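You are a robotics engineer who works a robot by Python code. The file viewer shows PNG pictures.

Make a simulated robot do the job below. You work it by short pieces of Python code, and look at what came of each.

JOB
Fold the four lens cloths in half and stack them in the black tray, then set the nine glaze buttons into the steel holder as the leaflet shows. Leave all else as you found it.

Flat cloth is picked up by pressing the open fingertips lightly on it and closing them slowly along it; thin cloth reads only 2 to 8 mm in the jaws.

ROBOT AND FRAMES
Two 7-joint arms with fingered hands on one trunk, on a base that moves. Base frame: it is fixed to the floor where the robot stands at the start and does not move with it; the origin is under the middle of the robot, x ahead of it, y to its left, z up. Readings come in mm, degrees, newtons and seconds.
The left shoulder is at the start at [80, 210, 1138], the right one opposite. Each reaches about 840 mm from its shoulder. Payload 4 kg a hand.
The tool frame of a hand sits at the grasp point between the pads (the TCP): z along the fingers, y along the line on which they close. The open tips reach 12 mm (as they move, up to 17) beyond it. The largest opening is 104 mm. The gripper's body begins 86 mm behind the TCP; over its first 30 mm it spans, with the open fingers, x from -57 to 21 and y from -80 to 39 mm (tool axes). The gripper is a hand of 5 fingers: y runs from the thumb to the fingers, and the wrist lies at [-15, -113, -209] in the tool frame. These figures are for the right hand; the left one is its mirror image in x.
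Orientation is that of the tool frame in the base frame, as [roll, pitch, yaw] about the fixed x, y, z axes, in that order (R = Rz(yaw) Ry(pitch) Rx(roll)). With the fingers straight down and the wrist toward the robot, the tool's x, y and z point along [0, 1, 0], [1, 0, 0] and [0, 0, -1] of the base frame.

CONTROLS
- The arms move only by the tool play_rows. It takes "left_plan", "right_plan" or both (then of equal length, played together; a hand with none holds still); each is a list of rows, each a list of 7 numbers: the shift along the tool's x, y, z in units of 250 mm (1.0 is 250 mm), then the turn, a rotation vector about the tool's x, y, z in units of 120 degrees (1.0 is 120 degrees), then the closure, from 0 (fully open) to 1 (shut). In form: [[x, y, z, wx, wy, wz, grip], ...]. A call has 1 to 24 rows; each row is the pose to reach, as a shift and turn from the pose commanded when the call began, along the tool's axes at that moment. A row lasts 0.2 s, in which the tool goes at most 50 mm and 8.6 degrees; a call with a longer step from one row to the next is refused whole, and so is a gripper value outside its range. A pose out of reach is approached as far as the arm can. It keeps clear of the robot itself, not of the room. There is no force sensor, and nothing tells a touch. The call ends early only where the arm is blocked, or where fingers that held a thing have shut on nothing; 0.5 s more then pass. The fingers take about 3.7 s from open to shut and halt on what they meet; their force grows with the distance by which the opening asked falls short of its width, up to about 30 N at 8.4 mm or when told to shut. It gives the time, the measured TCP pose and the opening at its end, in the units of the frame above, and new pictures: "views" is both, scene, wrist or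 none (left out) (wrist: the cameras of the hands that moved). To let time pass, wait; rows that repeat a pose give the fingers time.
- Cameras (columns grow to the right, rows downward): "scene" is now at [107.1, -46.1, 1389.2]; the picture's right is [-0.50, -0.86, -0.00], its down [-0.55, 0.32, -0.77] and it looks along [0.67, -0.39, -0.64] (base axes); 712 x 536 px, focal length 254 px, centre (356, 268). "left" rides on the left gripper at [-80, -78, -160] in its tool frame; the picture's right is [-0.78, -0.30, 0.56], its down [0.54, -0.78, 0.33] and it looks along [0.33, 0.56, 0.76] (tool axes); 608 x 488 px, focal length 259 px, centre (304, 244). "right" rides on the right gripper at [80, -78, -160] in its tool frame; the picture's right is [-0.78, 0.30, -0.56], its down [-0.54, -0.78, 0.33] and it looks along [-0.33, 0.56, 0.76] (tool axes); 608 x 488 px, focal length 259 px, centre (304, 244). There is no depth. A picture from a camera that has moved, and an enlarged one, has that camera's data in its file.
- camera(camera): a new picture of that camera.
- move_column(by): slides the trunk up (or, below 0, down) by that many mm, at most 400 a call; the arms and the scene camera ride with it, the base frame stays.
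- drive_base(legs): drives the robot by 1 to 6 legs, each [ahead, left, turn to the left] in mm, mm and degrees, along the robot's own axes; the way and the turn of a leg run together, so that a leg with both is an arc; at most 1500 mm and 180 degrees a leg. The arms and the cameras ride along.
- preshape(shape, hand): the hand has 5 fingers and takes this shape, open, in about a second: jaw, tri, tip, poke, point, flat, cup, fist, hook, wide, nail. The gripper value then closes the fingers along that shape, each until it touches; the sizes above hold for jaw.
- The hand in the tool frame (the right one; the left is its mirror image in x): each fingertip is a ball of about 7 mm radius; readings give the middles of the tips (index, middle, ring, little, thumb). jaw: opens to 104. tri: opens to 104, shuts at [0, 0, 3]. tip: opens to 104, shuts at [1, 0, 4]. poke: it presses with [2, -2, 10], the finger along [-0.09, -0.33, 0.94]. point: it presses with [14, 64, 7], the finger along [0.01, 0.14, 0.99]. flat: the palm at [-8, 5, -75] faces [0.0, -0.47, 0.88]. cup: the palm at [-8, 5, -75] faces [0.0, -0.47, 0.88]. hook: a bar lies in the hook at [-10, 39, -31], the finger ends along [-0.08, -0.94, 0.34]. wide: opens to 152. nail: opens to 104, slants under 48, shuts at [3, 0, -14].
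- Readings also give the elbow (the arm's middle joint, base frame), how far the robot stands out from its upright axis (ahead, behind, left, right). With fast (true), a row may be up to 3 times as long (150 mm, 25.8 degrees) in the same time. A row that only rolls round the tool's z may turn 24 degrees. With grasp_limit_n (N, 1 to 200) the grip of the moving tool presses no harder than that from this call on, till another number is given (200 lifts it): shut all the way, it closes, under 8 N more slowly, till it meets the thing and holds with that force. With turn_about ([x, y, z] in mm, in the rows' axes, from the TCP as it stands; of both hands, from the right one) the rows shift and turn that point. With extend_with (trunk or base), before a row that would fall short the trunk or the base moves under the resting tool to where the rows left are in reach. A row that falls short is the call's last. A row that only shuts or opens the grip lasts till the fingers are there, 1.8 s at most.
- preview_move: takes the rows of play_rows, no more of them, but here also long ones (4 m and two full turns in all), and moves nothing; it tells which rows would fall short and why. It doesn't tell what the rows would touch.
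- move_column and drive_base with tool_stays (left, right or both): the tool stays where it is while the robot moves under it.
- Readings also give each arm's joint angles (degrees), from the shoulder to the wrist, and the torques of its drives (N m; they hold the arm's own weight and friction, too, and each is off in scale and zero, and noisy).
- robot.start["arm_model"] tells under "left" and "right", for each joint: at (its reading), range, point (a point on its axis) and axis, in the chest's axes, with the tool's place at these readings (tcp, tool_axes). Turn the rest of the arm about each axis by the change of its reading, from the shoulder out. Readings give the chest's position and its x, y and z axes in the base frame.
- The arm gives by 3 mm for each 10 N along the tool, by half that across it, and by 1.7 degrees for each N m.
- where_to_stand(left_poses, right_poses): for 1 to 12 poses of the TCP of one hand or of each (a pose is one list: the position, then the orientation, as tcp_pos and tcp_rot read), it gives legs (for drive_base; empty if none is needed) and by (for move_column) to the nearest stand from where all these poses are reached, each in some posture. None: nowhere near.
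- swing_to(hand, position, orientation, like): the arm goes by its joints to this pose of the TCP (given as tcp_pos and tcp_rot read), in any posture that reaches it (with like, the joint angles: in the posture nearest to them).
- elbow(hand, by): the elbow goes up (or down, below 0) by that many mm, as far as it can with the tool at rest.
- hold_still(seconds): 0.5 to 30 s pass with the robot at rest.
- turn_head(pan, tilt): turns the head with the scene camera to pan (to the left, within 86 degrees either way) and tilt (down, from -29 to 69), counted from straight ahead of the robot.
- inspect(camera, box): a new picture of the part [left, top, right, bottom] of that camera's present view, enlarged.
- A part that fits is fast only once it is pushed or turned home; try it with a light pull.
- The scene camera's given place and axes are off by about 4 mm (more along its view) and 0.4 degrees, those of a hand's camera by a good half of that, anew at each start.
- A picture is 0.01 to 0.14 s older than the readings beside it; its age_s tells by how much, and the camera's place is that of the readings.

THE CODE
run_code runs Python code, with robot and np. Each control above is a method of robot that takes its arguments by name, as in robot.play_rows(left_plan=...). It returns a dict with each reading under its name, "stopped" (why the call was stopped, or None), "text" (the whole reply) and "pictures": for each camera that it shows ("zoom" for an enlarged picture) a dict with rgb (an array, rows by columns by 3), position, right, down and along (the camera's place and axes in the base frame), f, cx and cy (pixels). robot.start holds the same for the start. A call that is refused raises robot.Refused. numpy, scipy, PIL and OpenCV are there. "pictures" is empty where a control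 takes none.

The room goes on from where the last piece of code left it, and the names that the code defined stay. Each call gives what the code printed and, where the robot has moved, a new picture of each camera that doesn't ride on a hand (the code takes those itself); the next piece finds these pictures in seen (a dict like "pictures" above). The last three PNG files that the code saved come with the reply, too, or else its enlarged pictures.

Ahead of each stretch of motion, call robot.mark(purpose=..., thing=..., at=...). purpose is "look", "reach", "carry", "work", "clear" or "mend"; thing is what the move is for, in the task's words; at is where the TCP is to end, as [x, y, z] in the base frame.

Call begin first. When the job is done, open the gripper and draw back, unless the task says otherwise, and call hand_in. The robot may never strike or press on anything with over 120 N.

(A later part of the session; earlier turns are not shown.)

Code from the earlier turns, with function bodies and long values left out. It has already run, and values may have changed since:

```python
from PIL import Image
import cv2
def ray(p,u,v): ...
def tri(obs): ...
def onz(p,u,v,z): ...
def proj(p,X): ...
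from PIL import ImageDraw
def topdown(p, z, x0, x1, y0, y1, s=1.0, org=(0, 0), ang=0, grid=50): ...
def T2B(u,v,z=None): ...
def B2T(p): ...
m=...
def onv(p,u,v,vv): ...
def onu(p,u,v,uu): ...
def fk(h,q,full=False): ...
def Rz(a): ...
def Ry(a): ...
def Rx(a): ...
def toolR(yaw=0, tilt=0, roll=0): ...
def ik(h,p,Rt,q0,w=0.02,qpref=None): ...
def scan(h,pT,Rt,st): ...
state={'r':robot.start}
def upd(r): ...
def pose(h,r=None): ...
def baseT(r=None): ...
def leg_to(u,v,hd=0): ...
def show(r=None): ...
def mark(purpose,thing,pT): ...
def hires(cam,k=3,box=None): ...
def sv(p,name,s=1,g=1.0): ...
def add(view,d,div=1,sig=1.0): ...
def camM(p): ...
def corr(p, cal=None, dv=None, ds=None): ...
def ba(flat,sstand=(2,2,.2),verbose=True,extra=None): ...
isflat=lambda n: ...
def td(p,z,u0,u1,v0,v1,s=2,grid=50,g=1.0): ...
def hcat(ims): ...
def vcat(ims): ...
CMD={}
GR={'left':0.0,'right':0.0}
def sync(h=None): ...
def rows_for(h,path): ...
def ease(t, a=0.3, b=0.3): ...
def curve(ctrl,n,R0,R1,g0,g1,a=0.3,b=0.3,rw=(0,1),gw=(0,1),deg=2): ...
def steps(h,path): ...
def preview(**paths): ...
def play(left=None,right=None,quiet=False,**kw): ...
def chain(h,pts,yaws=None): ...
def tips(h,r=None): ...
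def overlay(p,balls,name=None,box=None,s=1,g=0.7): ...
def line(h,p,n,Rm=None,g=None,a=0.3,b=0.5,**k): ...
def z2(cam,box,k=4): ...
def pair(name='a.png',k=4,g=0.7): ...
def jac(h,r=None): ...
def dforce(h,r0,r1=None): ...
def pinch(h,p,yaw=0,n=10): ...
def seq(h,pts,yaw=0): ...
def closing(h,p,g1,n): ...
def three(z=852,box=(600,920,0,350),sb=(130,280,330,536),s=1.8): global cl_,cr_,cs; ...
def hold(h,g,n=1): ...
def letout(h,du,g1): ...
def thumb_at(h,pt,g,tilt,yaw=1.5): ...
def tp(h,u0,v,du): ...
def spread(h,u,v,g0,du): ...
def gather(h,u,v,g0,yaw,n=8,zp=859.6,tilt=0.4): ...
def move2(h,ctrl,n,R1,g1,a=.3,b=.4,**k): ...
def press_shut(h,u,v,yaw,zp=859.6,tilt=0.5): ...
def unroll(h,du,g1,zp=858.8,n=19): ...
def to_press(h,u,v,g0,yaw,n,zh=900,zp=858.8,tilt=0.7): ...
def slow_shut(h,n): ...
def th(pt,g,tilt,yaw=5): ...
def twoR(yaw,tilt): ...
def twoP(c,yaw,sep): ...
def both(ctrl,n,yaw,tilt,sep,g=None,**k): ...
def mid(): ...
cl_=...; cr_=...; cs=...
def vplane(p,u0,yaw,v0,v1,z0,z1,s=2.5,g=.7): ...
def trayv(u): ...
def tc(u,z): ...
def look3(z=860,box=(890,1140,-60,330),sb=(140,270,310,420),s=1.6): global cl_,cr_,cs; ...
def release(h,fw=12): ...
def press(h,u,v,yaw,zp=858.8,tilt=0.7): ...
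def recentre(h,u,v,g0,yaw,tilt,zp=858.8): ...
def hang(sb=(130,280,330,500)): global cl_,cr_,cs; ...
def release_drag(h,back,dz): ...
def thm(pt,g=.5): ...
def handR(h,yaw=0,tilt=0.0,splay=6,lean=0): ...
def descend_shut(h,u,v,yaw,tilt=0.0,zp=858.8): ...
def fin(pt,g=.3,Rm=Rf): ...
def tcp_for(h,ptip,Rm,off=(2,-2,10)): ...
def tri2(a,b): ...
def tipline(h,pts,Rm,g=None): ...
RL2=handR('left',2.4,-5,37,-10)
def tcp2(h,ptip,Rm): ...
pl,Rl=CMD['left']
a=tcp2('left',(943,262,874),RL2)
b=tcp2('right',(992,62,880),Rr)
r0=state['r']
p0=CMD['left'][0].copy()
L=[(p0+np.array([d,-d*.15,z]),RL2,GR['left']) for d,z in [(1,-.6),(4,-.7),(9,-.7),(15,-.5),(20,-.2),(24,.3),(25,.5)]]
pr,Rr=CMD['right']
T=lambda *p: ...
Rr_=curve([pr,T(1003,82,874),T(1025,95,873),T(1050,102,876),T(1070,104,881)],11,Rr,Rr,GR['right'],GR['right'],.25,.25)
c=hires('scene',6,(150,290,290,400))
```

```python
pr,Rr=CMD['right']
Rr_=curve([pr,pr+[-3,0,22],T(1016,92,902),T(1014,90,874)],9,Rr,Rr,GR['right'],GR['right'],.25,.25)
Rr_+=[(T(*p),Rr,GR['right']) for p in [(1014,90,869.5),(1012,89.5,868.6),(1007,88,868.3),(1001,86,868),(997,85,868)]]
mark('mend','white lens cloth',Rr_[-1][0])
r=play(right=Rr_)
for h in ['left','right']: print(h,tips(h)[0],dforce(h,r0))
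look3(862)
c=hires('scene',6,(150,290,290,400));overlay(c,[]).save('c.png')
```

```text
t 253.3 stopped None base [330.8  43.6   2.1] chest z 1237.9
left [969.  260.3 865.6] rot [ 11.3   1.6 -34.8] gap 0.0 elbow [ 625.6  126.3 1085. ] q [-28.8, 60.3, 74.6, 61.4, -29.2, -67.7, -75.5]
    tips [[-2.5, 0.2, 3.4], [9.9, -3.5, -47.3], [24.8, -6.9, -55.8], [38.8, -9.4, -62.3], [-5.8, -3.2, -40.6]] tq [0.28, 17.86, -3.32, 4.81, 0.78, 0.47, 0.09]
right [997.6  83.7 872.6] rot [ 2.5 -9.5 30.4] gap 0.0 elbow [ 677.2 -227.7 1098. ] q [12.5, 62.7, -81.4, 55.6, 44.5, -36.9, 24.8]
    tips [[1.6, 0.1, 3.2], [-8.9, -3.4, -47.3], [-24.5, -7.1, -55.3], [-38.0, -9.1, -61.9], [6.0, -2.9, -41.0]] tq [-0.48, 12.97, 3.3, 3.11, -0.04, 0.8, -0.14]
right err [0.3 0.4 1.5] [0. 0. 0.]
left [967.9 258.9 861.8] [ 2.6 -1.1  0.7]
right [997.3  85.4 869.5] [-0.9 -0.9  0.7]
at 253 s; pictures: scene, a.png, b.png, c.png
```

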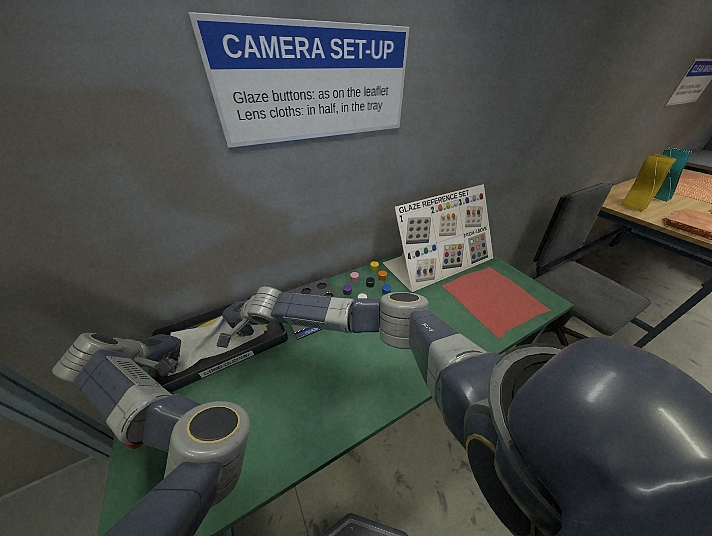

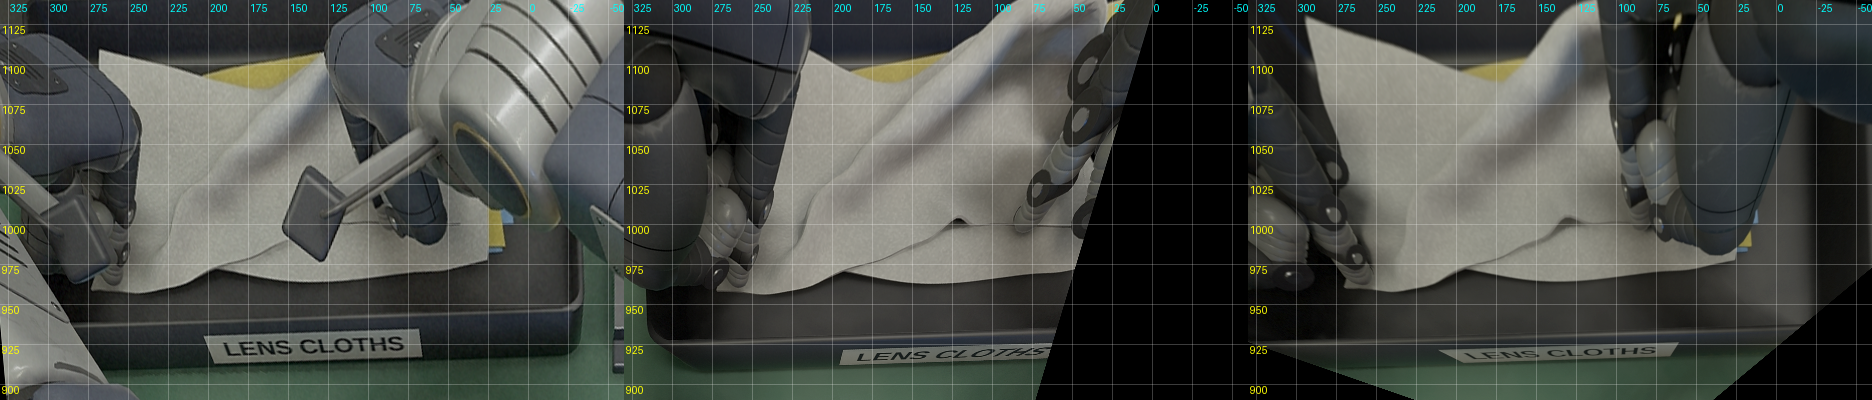

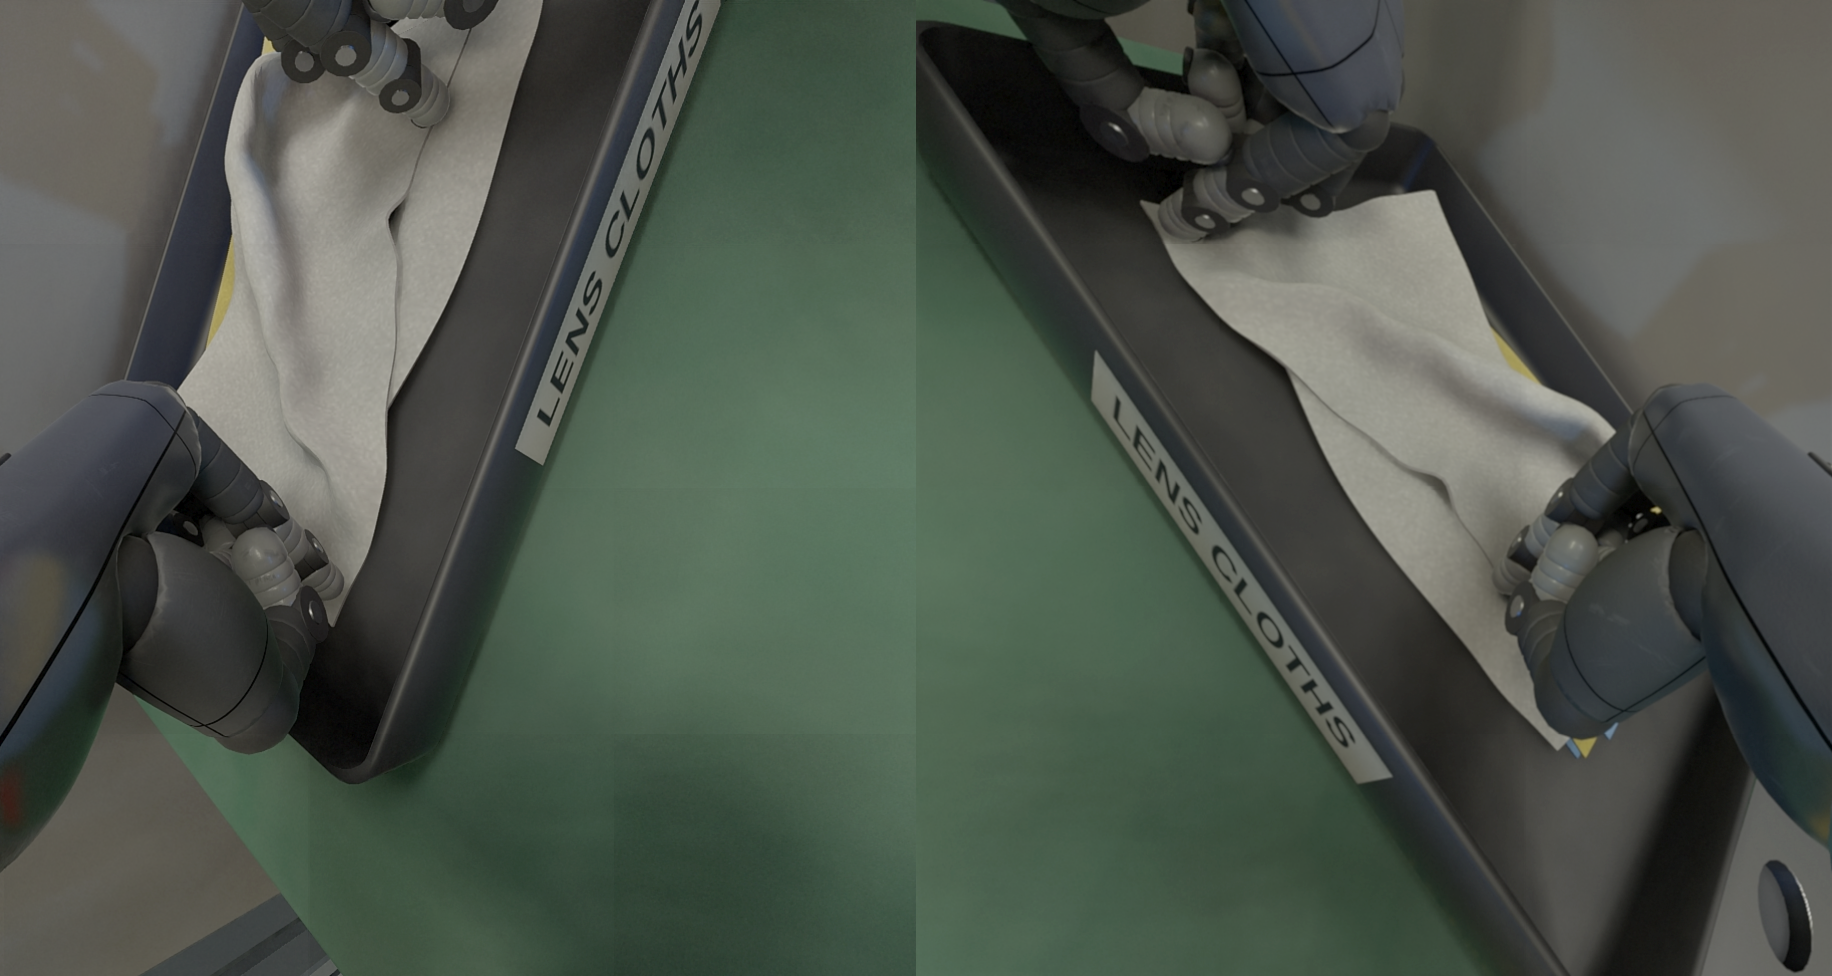

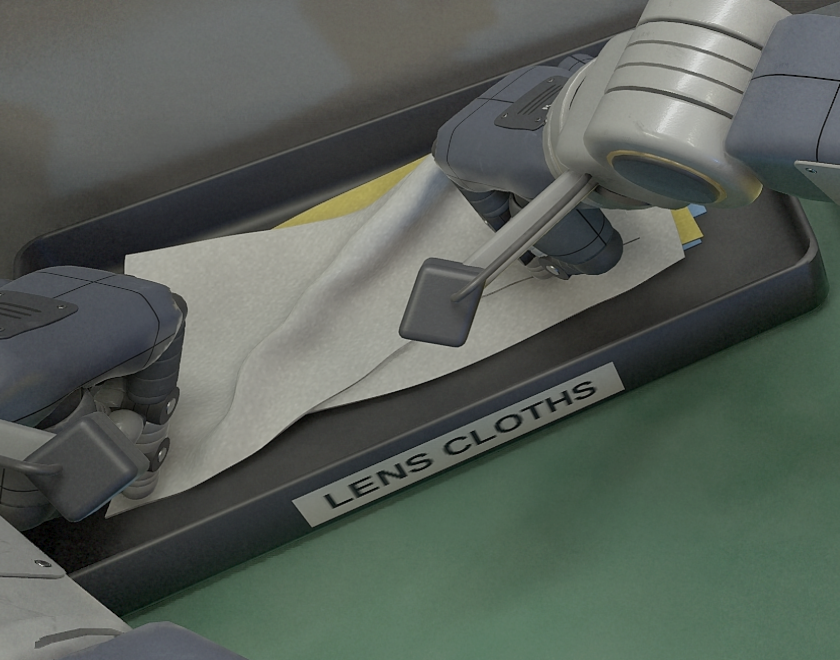

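```python
pr,Rr=CMD['right']
pts=[(1000,84,873),(1010,82,877),(1021,80,876),(1026,79,871),(1026,79,867),(1024,78.5,865.9),(1019,77,865.7),(1013,75,865.5),(1009,74,865.4)]
Rr_=[(T(*p),Rr,GR['right']) for p in pts]
mark('mend','white lens cloth',Rr_[-1][0])
r3=state['r']
r=play(right=Rr_)
for h in ['left','right']: print(h,tips(h)[0],dforce(h,r3))
look3(862)
c=hires('scene',6,(150,290,290,400));overlay(c,[]).save('c.png')
```

```text
t 255.4 stopped None base [330.8  43.6   2.1] chest z 1238.0
left [969.  260.3 865.6] rot [ 11.3   1.6 -34.8] gap 0.0 elbow [ 625.6  126.3 1085. ] q [-28.8, 60.2, 74.6, 61.4, -29.2, -67.7, -75.5]
    tips [[-2.5, 0.2, 3.4], [9.9, -3.5, -47.3], [24.8, -6.9, -55.8], [38.8, -9.4, -62.3], [-5.8, -3.2, -40.6]] tq [0.18, 18.07, -3.42, 4.63, 0.78, 0.48, 0.11]
right [1010.2   73.   870.3] rot [ 2.5 -9.6 30.4] gap 0.0 elbow [ 679.4 -227.9 1101. ] q [12.4, 63.4, -81.4, 52.3, 48.4, -35.0, 20.7]
    tips [[1.7, 1.0, 3.2], [-8.9, -3.4, -47.3], [-24.5, -7.1, -55.3], [-36.9, -9.4, -61.3], [6.0, -2.9, -41.0]] tq [-0.31, 12.46, 2.89, 2.76, 0.08, 0.74, -0.24]
right err [0.9 0.7 1.8] [ 0.1 -0.1  0. ]
left [967.9 258.9 861.8] [-0.5  0.2  0. ]
right [1010.7   75.2  867.3] [-0.3  0.1  1.2]
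at 256 s; pictures: scene, a.png, b.png, c.png
```

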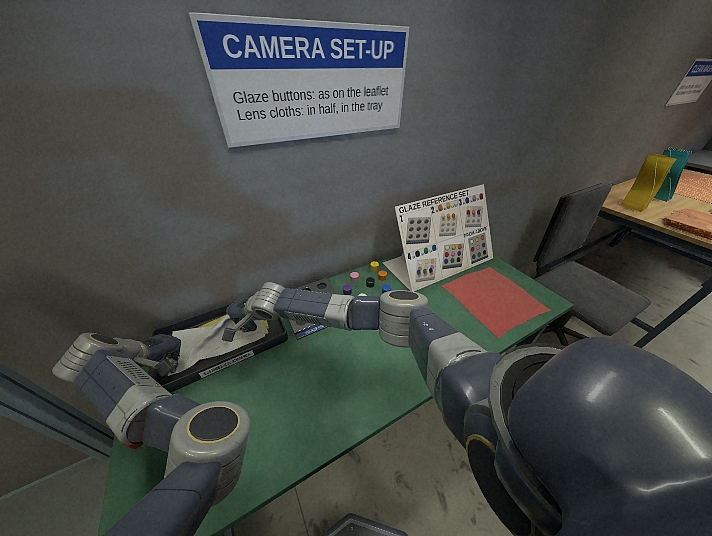

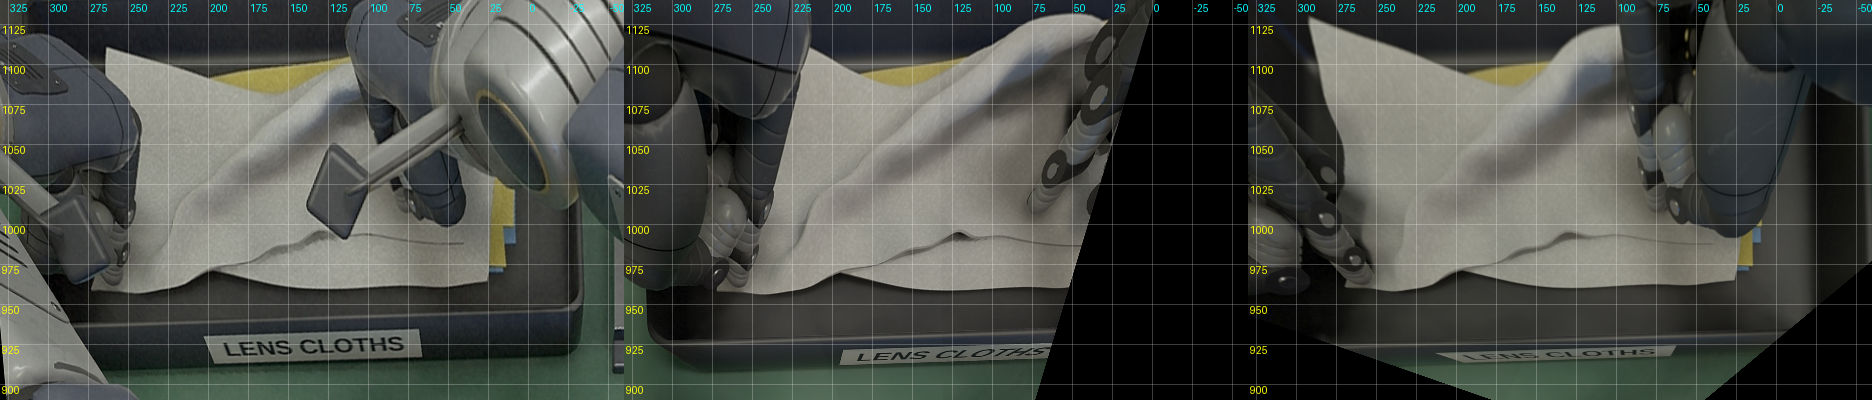

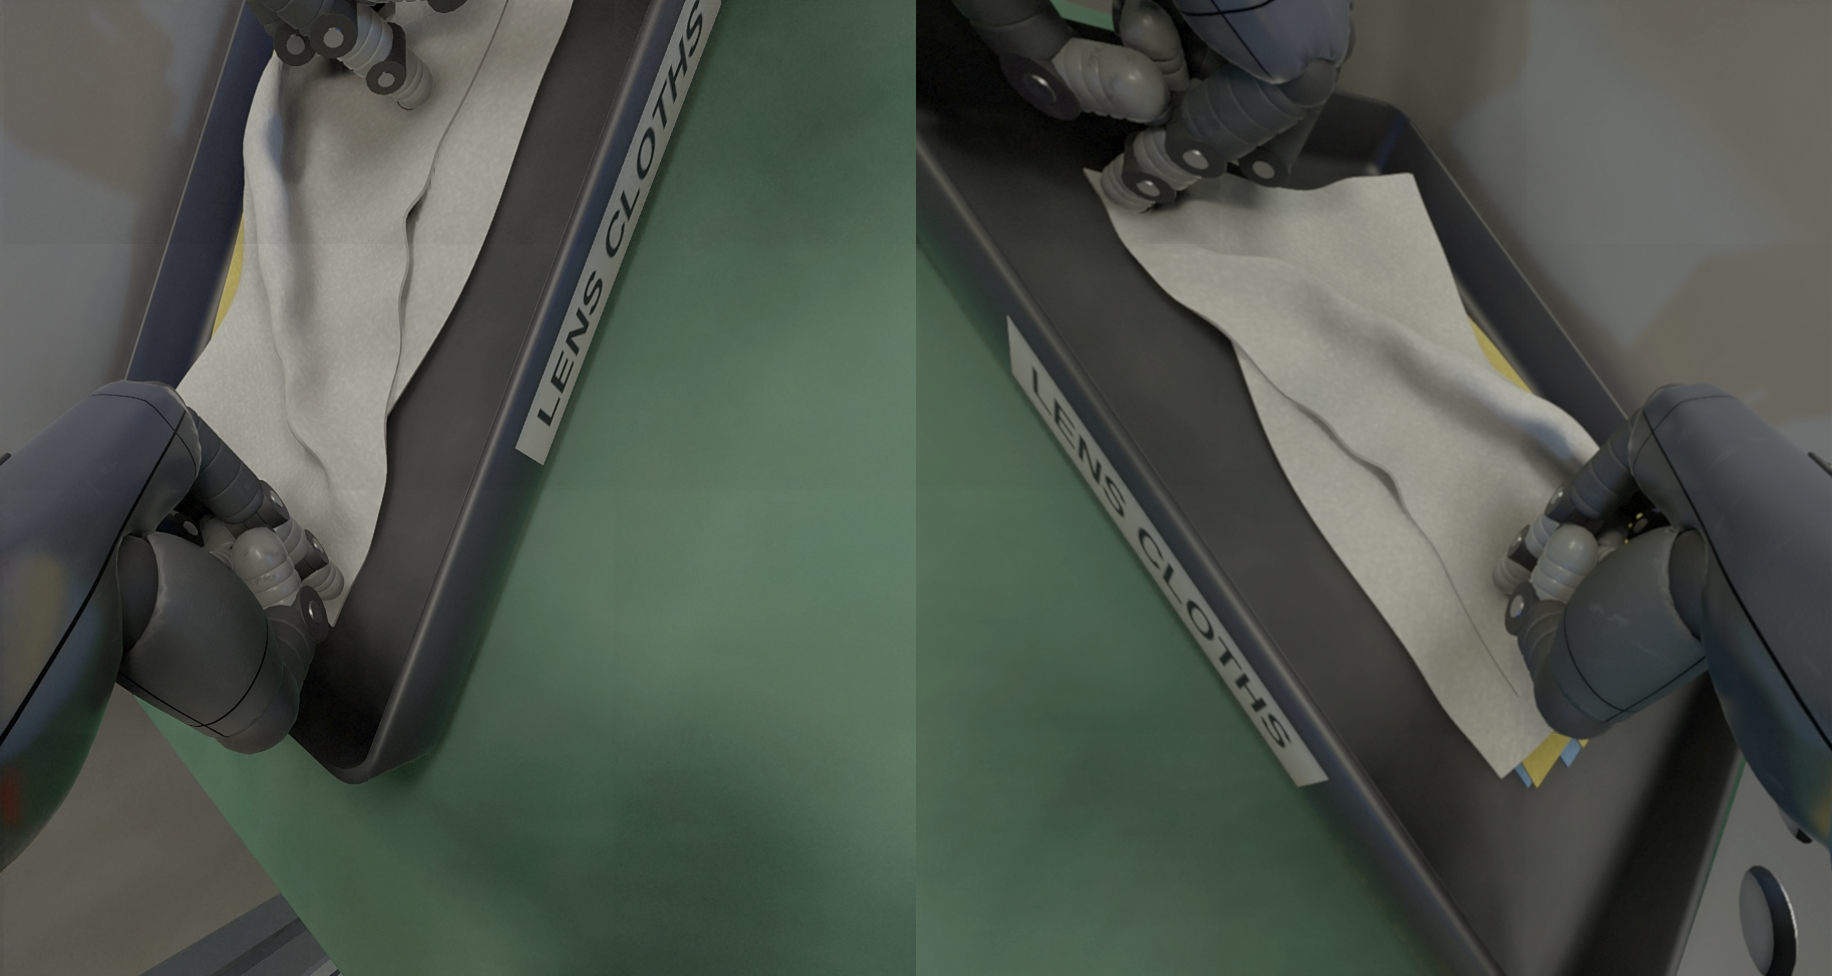

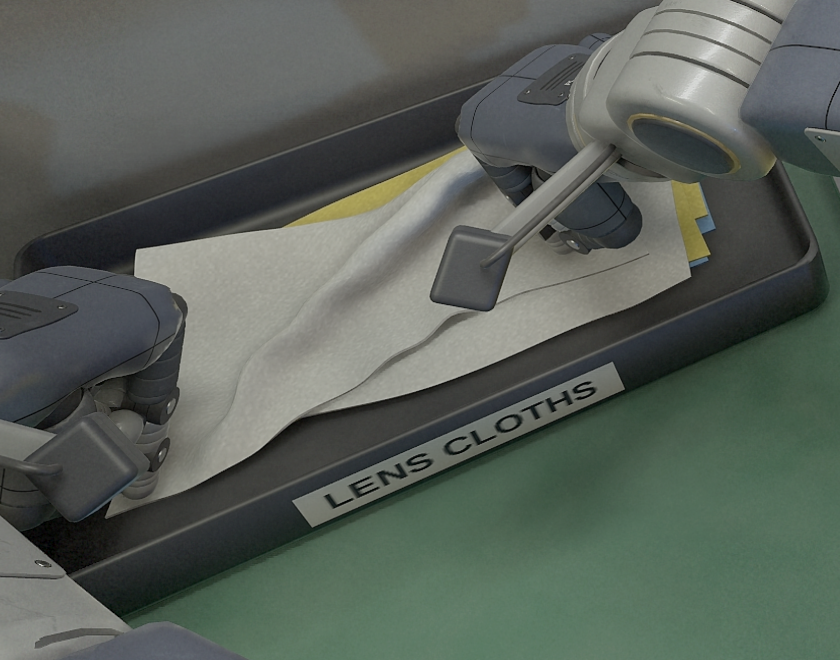

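```python
pl,Rl=CMD['left'];pr,Rr=CMD['right']
L=curve([pl,pl+[0,0,40],pl+[-25,-8,75]],7,Rl,handR('left',2.4,0,24),GR['left'],GR['left'],.4,.3,rw=(.3,1))
Rr_=curve([pr,pr+[0,0,40],pr+[-55,-40,75]],7,Rr,handR('right',2.4,3,20),GR['right'],GR['right'],.4,.3,rw=(.3,1))
preview(left=L,right=Rr_)
mark('clear','white lens cloth',(L[-1][0]+Rr_[-1][0])/2)
r=play(left=L,right=Rr_)
look3(864)
c=hires('scene',6,(150,290,290,400));overlay(c,[]).save('c.png')
```

```text
{'left': array([14.8,  4.2]), 'right': array([19.5,  2.6])} every row is in reach
left fingertips at the last pose, as now bent (base frame): [[969.0, -117.0, 938.0], [973.0, -106.0, 988.0], [982.0, -92.0, 996.0], [989.0, -81.0, 1003.0], [964.0, -118.0, 982.0]]
right fingertips at the last pose, as now bent (base frame): [[900.0, -321.0, 941.0], [893.0, -332.0, 991.0], [889.0, -348.0, 999.0], [887.0, -360.0, 1006.0], [894.0, -317.0, 985.0]]
t 257.6 stopped None base [330.8  43.6   2.1] chest z 1238.9
left [944.3 251.9 940.4] rot [  0.2  -0.1 -21.4] gap 0.0 elbow [ 626.    98.4 1115. ] q [-34.0, 66.3, 77.9, 76.5, -30.9, -77.9, -64.4]
    tips [[-2.5, 0.2, 3.4], [9.9, -3.5, -47.3], [24.8, -6.9, -55.8], [38.8, -9.4, -62.3], [-5.8, -3.2, -40.6]] tq [0.18, 16.91, -4.13, 3.37, 0.91, 0.52, 0.13]
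right [955.   32.5 944.8] rot [ 0.8 -3.2 22.5] gap 0.0 elbow [ 673.4 -277.7 1126. ] q [22.9, 68.5, -80.9, 75.4, 44.7, -58.3, 35.7]
    tips [[2.1, 0.4, 2.8], [-8.9, -3.4, -47.3], [-24.5, -7.1, -55.3], [-36.9, -9.4, -61.3], [6.0, -2.9, -41.0]] tq [-0.16, 12.02, 3.82, 2.18, -0.18, 0.55, -0.14]
left err [ 0.  -0.5  0.1] [ 0.1 -0.2  0.2]
right err [0.7 0.2 1.3] [ 0.3 -0.2  0.1]
at 258 s; pictures: scene, a.png, b.png, c.png
```

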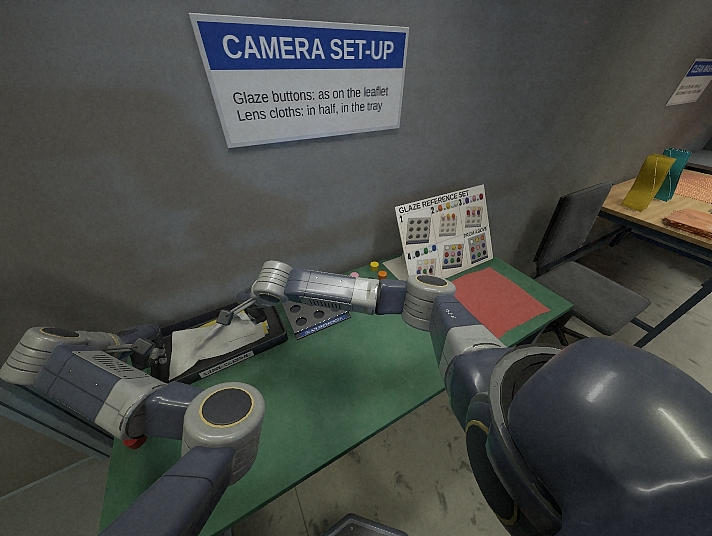

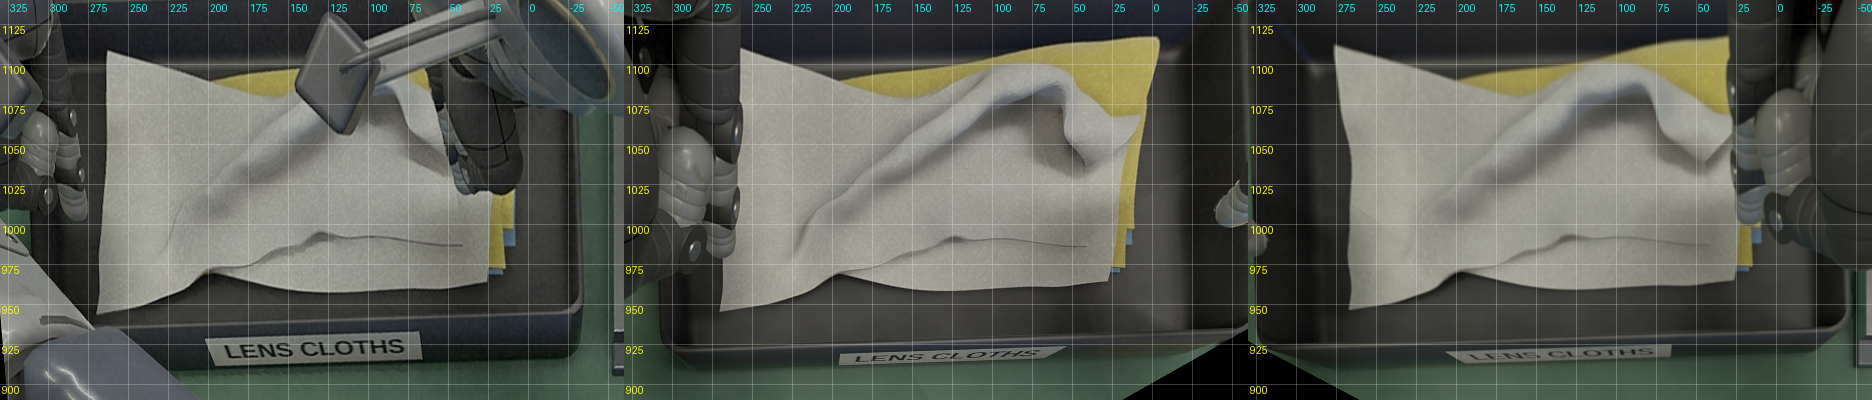

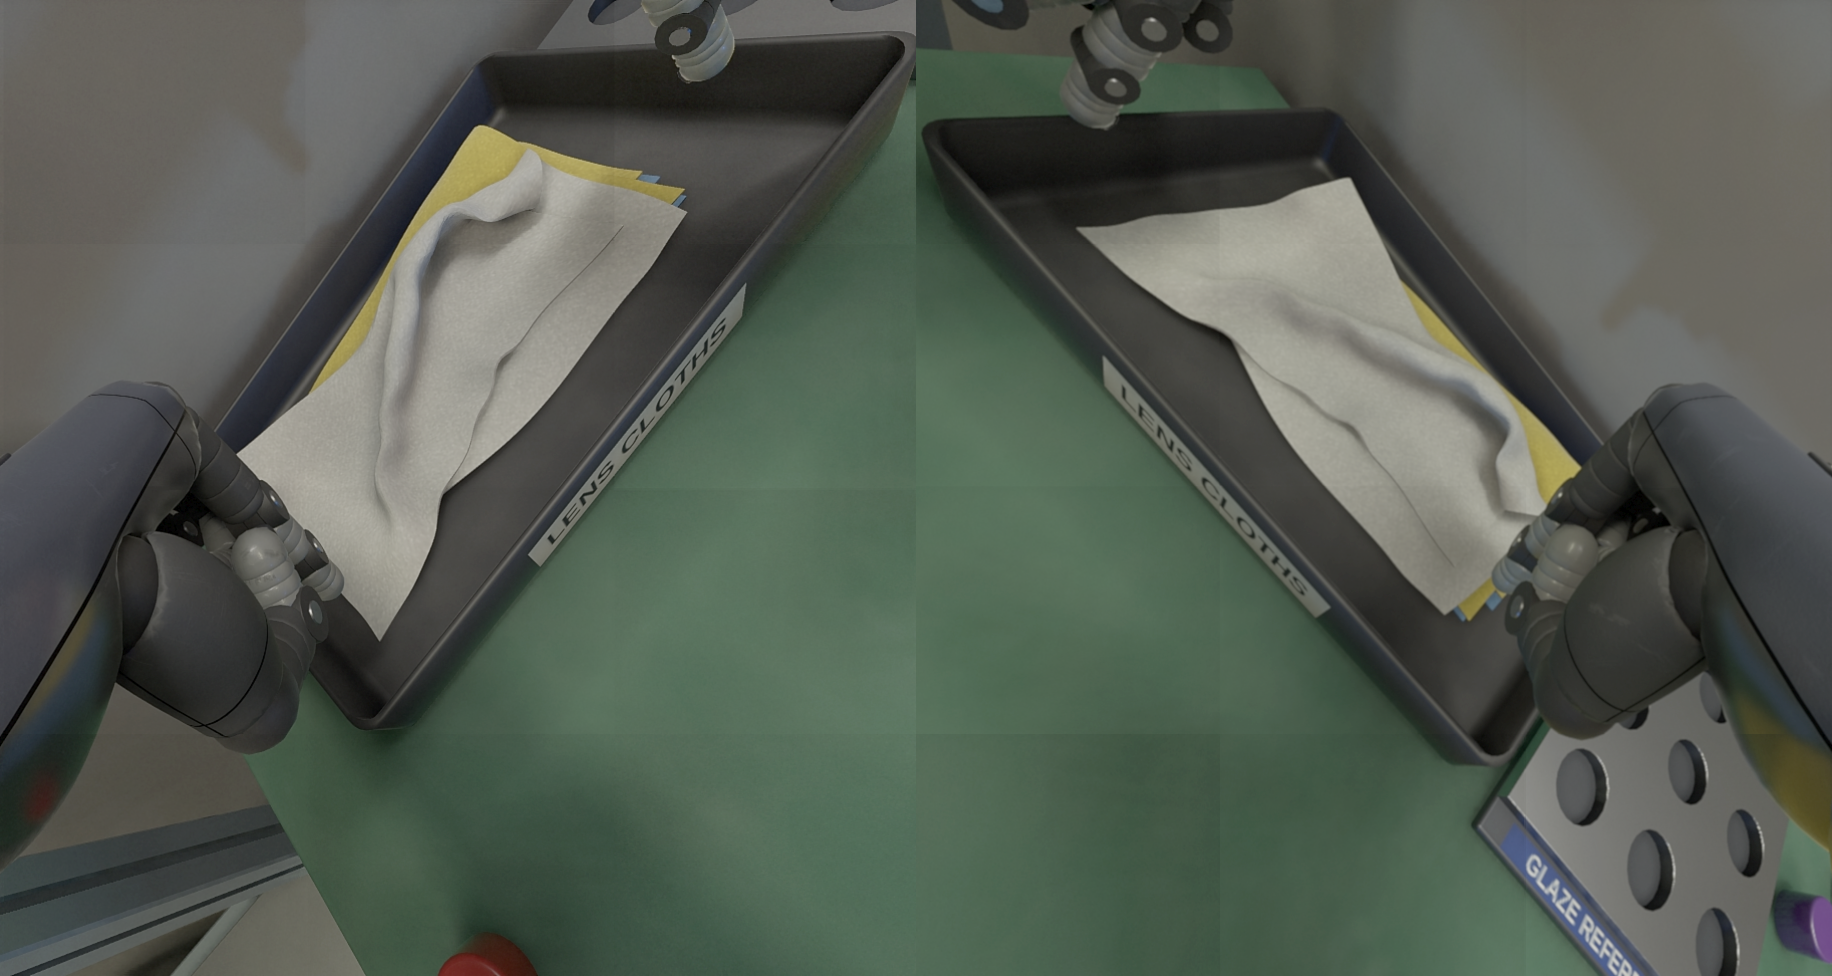

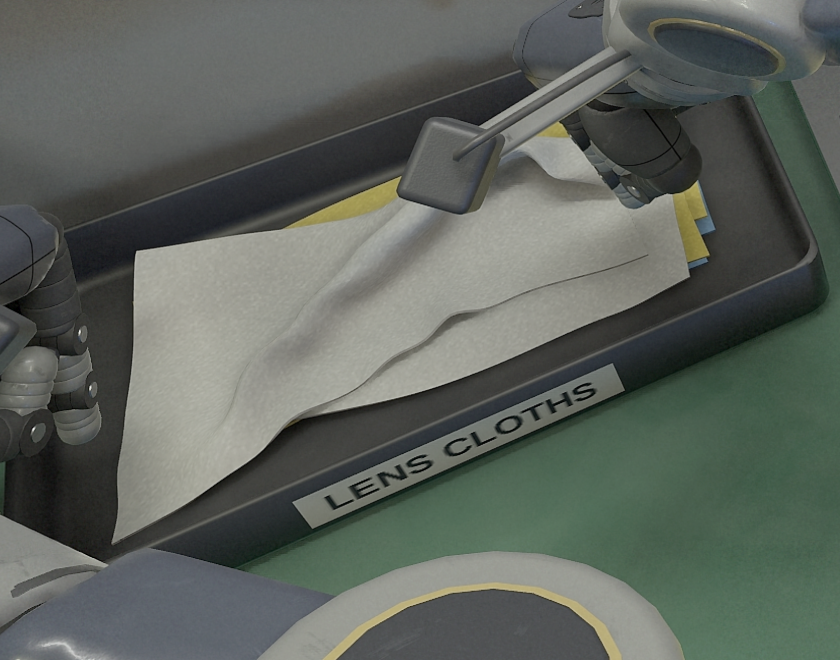

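```python
from scipy.ndimage import gaussian_filter,uniform_filter,map_coordinates
def sweep(ps,u0,u1,v0,v1,zs,s=1.5,win=13,hp=5,lp=.8):
    U,V=np.meshgrid(np.arange(u1,u0,-1/s),np.arange(v1,v0,-1/s),indexing='ij')
    qs=[corr(p) for p in ps];gs=[np.log(q['rgb'].astype(np.float32).mean(2)+8) for q in qs]
    C=[]
    for z in zs:
        X=np.stack([U,V,np.full_like(U,z)],-1).reshape(-1,3);ims=[]
        for q,g in zip(qs,gs):
            uv=proj(q,X);a=map_coordinates(g,[uv[:,1]-.5,uv[:,0]-.5],order=1,mode='nearest').reshape(U.shape)
            a=gaussian_filter(a,lp*s)-gaussian_filter(a,hp*s);ims.append(a)
        w=win*s/2.5;c=0;n=0
        for i in range(len(ims)):
            for j in range(i+1,len(ims)):
                a,b=ims[i],ims[j]
                c=c+gaussian_filter(a*b,w)/np.sqrt(gaussian_filter(a*a,w)*gaussian_filter(b*b,w)+1e-12);n+=1
        C.append(c/n)
    C=np.array(C);return U,V,np.array(zs)[C.argmax(0)],C.max(0)
A=hires('left',4,(250,40,520,340));B=hires('right',4,(60,70,340,330))
U,V,Z,Cq=sweep([A,B],930,1110,0,280,np.arange(854,902,1.0),win=9,hp=3,lp=.7)
import matplotlib; matplotlib.use('Agg'); import matplotlib.pyplot as plt
fig,ax=plt.subplots(1,2,figsize=(18,6.5))
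m=ax[0].imshow(Z,extent=(280,0,930,1110),cmap='turbo',vmin=854,vmax=900);plt.colorbar(m,ax=ax[0]);ax[1].imshow(Cq,extent=(280,0,930,1110),vmin=0,vmax=1)
plt.tight_layout();plt.savefig('a.png')
```

```text
Traceback (most recent call last):
  File "code87", line 20, in <module>
    import matplotlib; matplotlib.use('Agg'); import matplotlib.pyplot as plt
    ^^^^^^^^^^^^^^^^^
ModuleNotFoundError: No module named 'matplotlib'
at 258 s; pictures: 1685_zoom.png, 1686_zoom.png, 1687_zoom.png
```

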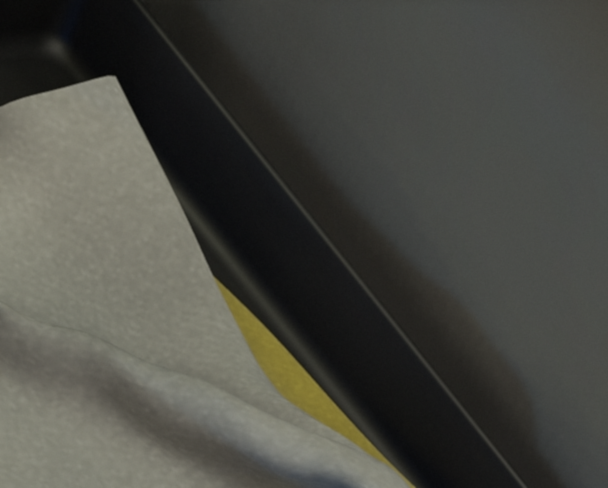

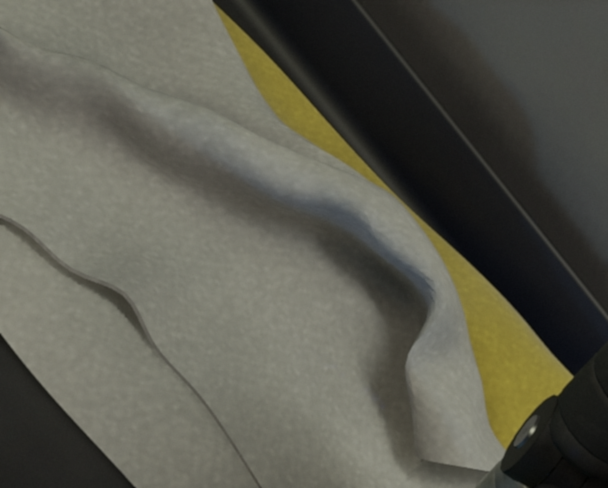

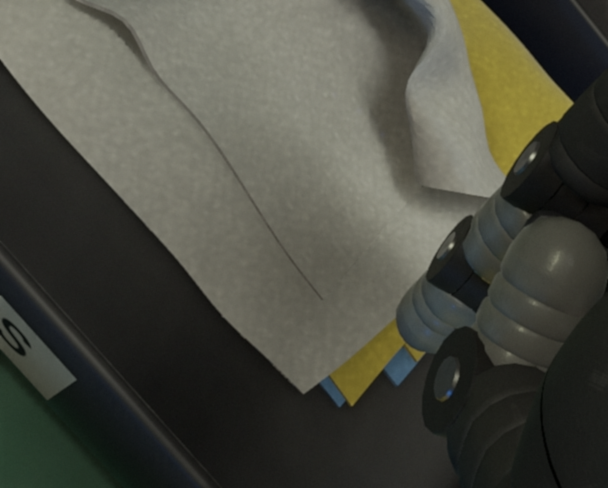

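```python
def zmap(U,V,Z,Cq,z0,z1,thr=.25,k=3,grid=25):
    im=cv2.applyColorMap(np.clip((Z-z0)/(z1-z0)*255,0,255).astype(np.uint8),cv2.COLORMAP_TURBO)[...,::-1].copy()
    im[Cq<thr]=0
    I=Image.fromarray(im).resize((im.shape[1]*k,im.shape[0]*k),Image.NEAREST);d=ImageDraw.Draw(I)
    s=k/abs(U[1,0]-U[0,0]);u1=U[0,0];v1=V[0,0]
    for u in np.arange(np.ceil(U.min()/grid)*grid,U.max(),grid): d.line([(0,(u1-u)*s),(I.width,(u1-u)*s)],fill=(120,120,120));d.text((2,(u1-u)*s),str(int(u)),fill=(255,255,255))
    for v in np.arange(np.ceil(V.min()/grid)*grid,V.max(),grid): d.line([((v1-v)*s,0),((v1-v)*s,I.height)],fill=(120,120,120));d.text(((v1-v)*s,2),str(int(v)),fill=(255,255,255))
    return I
zmap(U,V,Z,Cq,854,900).save('a.png')
for v in (260,230,215,200,185,170,150,120,90,60,40):
    j=np.argmin(abs(V[0]-v));print(v,' '.join('%3d'%(Z[np.argmin(abs(U[:,0]-u)),j]-800) if Cq[np.argmin(abs(U[:,0]-u)),j]>.25 else '  .' for u in range(950,1101,5)))
print('   ',' '.join('%3d'%(u%1000) for u in range(950,1101,5)))
```

```text
260  62  60  59  59  60  61  75  74  74  74  73  78  78  76  75  74  74  77  77  89  89  89  89  89  91  92  92   .   .  54  55
230  69  69  69  66  74  75  74  73  72  71  69  66  65 101  64  65  64  63  63  70  70  76  91  86  82  79  77  76  76  76  74
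215  69  68  68  68  68  77  77  77  78  79  80  83  66  66  65  64  63  63  64  65  66  68  76  82  78  76  75  86  83  78  75
200  68  68  70  71  72  72  69  70  84  83  68  64  60  54  83  99  98  64  64  65  66  69  72  76  74  72  71  71  70  79  75
185  57  59  55  54  54  54  54  67  67  73  76  86  86  87  87  85   .  79  56  54 101 101 101 101 101  76  75  88  84  79  75
170  58  56  54  54  54  54  69  68  67  82  80  94  81  91  91  91  90  88   .   .  99  95  91  87  85  97  64  89  84  80  75
150  58  54  54  54  76  76  76  74  69  66  65  83  78  75  75  97  98  98  96  94 101  96  92  89 101  98  94  89  85  81  76
120  93  86  82  72  64  54  65  63  63  63  64  57  54  64  86  83  98  97 101 100  97   .   . 101 101 101  96  91  87  81  76
90  82  82  79  72  65  59  64  63  59  56  55  65  65  64  64  64  66  67  76  72  70  84  64  93  89  86  83  83  83  83  81
60  77  77  77  75  69  59  54 101  54  54  90  83  64  64  65  63  61  58  57  55  54  86 101  98  94  89 101  99  95  90  86
40  70  68  68  67  66  62  54  63  64  65  65  65  65  76  65  66  64  89 100  99  76  71  81 101 101  99  98  95  93  89  86
    950 955 960 965 970 975 980 985 990 995   0   5  10  15  20  25  30  35  40  45  50  55  60  65  70  75  80  85  90  95 100
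at 258 s; pictures: a.png
```

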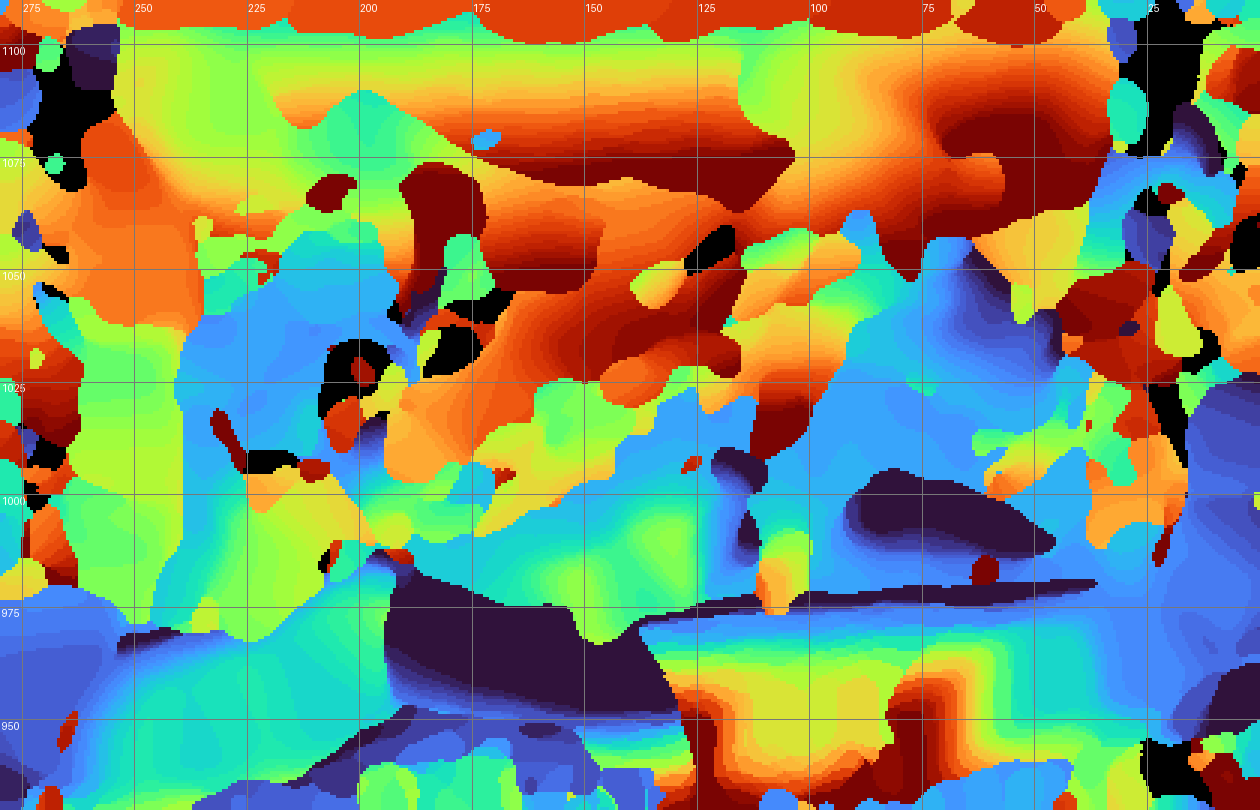

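```python
for n,a,b in [('rolltip',(541,207),(1503,510)),('topR',(622,227),(1452,565)),('botR',(686,211),(1447,614)),('topL',(381,640),(1077,228)),('cross',(443,494),(1233,342)),('ruck',(500,362),(1355,428))]:
    print(n,tri2(a,b))
A=hires('left',6,(340,50,460,150));B=hires('right',6,(240,170,360,320));Cc=hires('scene',6,(215,295,285,350))
hcat([overlay(A,[]),overlay(B,[]),overlay(Cc,[])]).save('a.png')
hcat([td(p,885,1000,1120,-10,130,4,grid=20,g=.75) for p in (cl_,cr_,cs)]).save('b.png')
```

```text
rolltip (array([1027.2,   46.9,  874.5]), [1.4, 1.4])
topR (array([985.6,  42.6, 865.8]), [0.2, 0.2])
botR (array([967.4,  25.4, 861.4]), [0.5, 0.5])
topL (array([948.6, 271.2, 858.5]), [0.8, 0.8])
cross (array([970.7, 195.7, 862.8]), [0.5, 0.5])
ruck (array([987. , 128.1, 873.1]), [0.6, 0.6])
at 258 s; pictures: a.png, b.png
```

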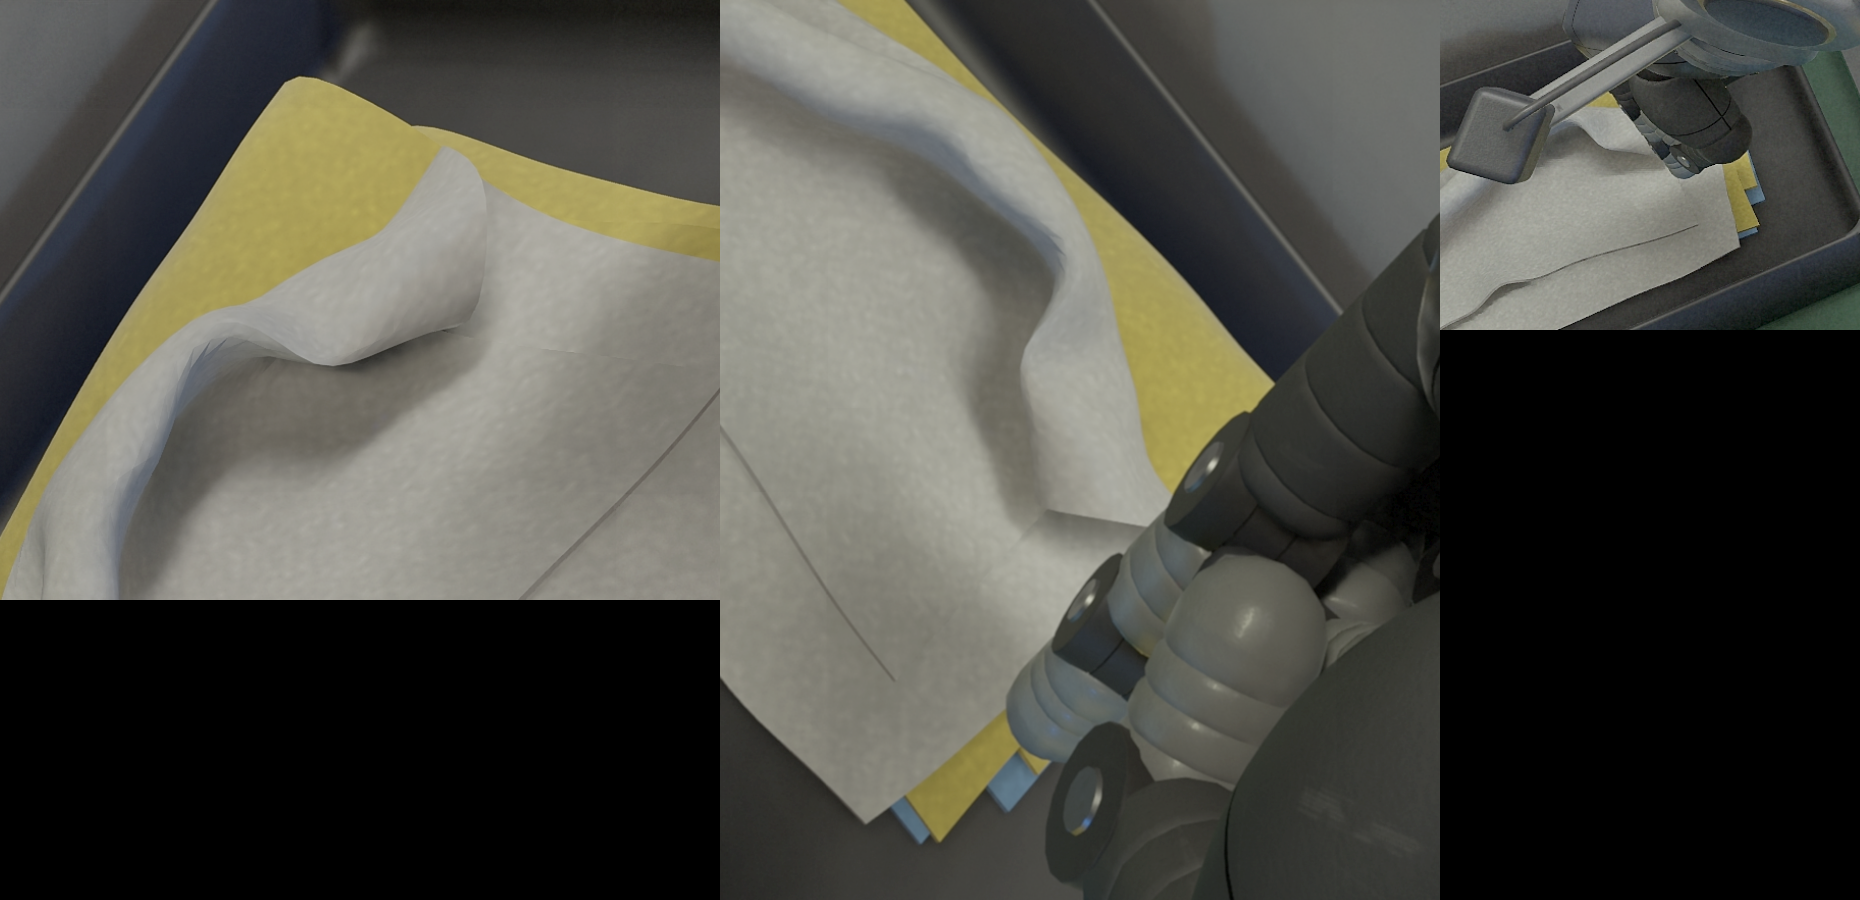

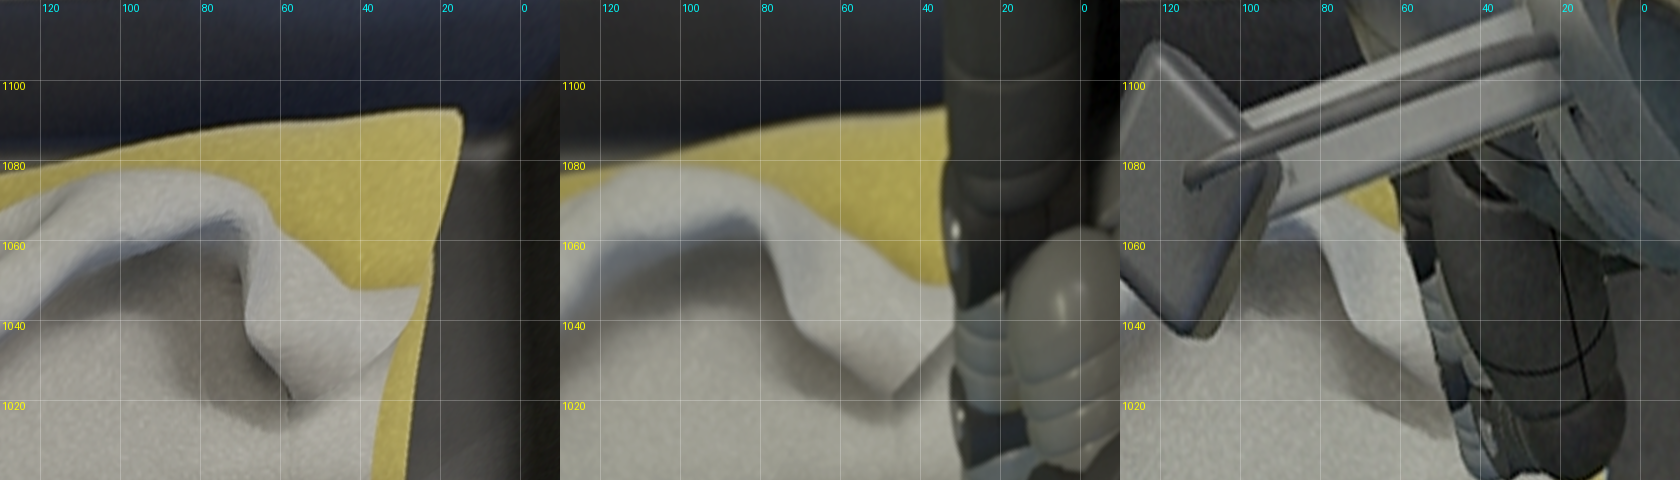

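```python
mark('mend','white lens cloth',(1018,128,879))
for h in ['left','right']:
    r=upd(robot.preshape(shape='jaw',hand=h));GR[h]=0.0
sync()
RLw=toolR(-3,0.5,-6);RRw=toolR(10,8,6)
pl,Rl=CMD['left'];pr,Rr=CMD['right']
a=np.array([996,209,877.]);b=np.array([1040,46,882.5])
L=curve([pl,a+[-10,8,55],a+[0,0,30],a],12,Rl,RLw,0,.645,.25,.45,rw=(0,.7),gw=(0,.75))
Rr_=curve([pr,b+[-15,-2,55],b+[-3,0,30],b],12,Rr,RRw,0,.63,.25,.45,rw=(0,.7),gw=(0,.75))
preview(left=L,right=Rr_)
```

```text
{'left': array([11.7,  2.7]), 'right': array([13.4,  2. ])} every row is in reach
left fingertips at the last pose, as now bent (base frame): [[1052.0, -204.0, 876.0], [1060.0, -189.0, 873.0], [1068.0, -174.0, 875.0], [1073.0, -157.0, 892.0], [948.0, -150.0, 875.0]]
right fingertips at the last pose, as now bent (base frame): [[1040.0, -347.0, 888.0], [1038.0, -364.0, 885.0], [1032.0, -379.0, 886.0], [1023.0, -395.0, 901.0], [927.0, -330.0, 872.0]]
at 260 s; pictures: scene
```

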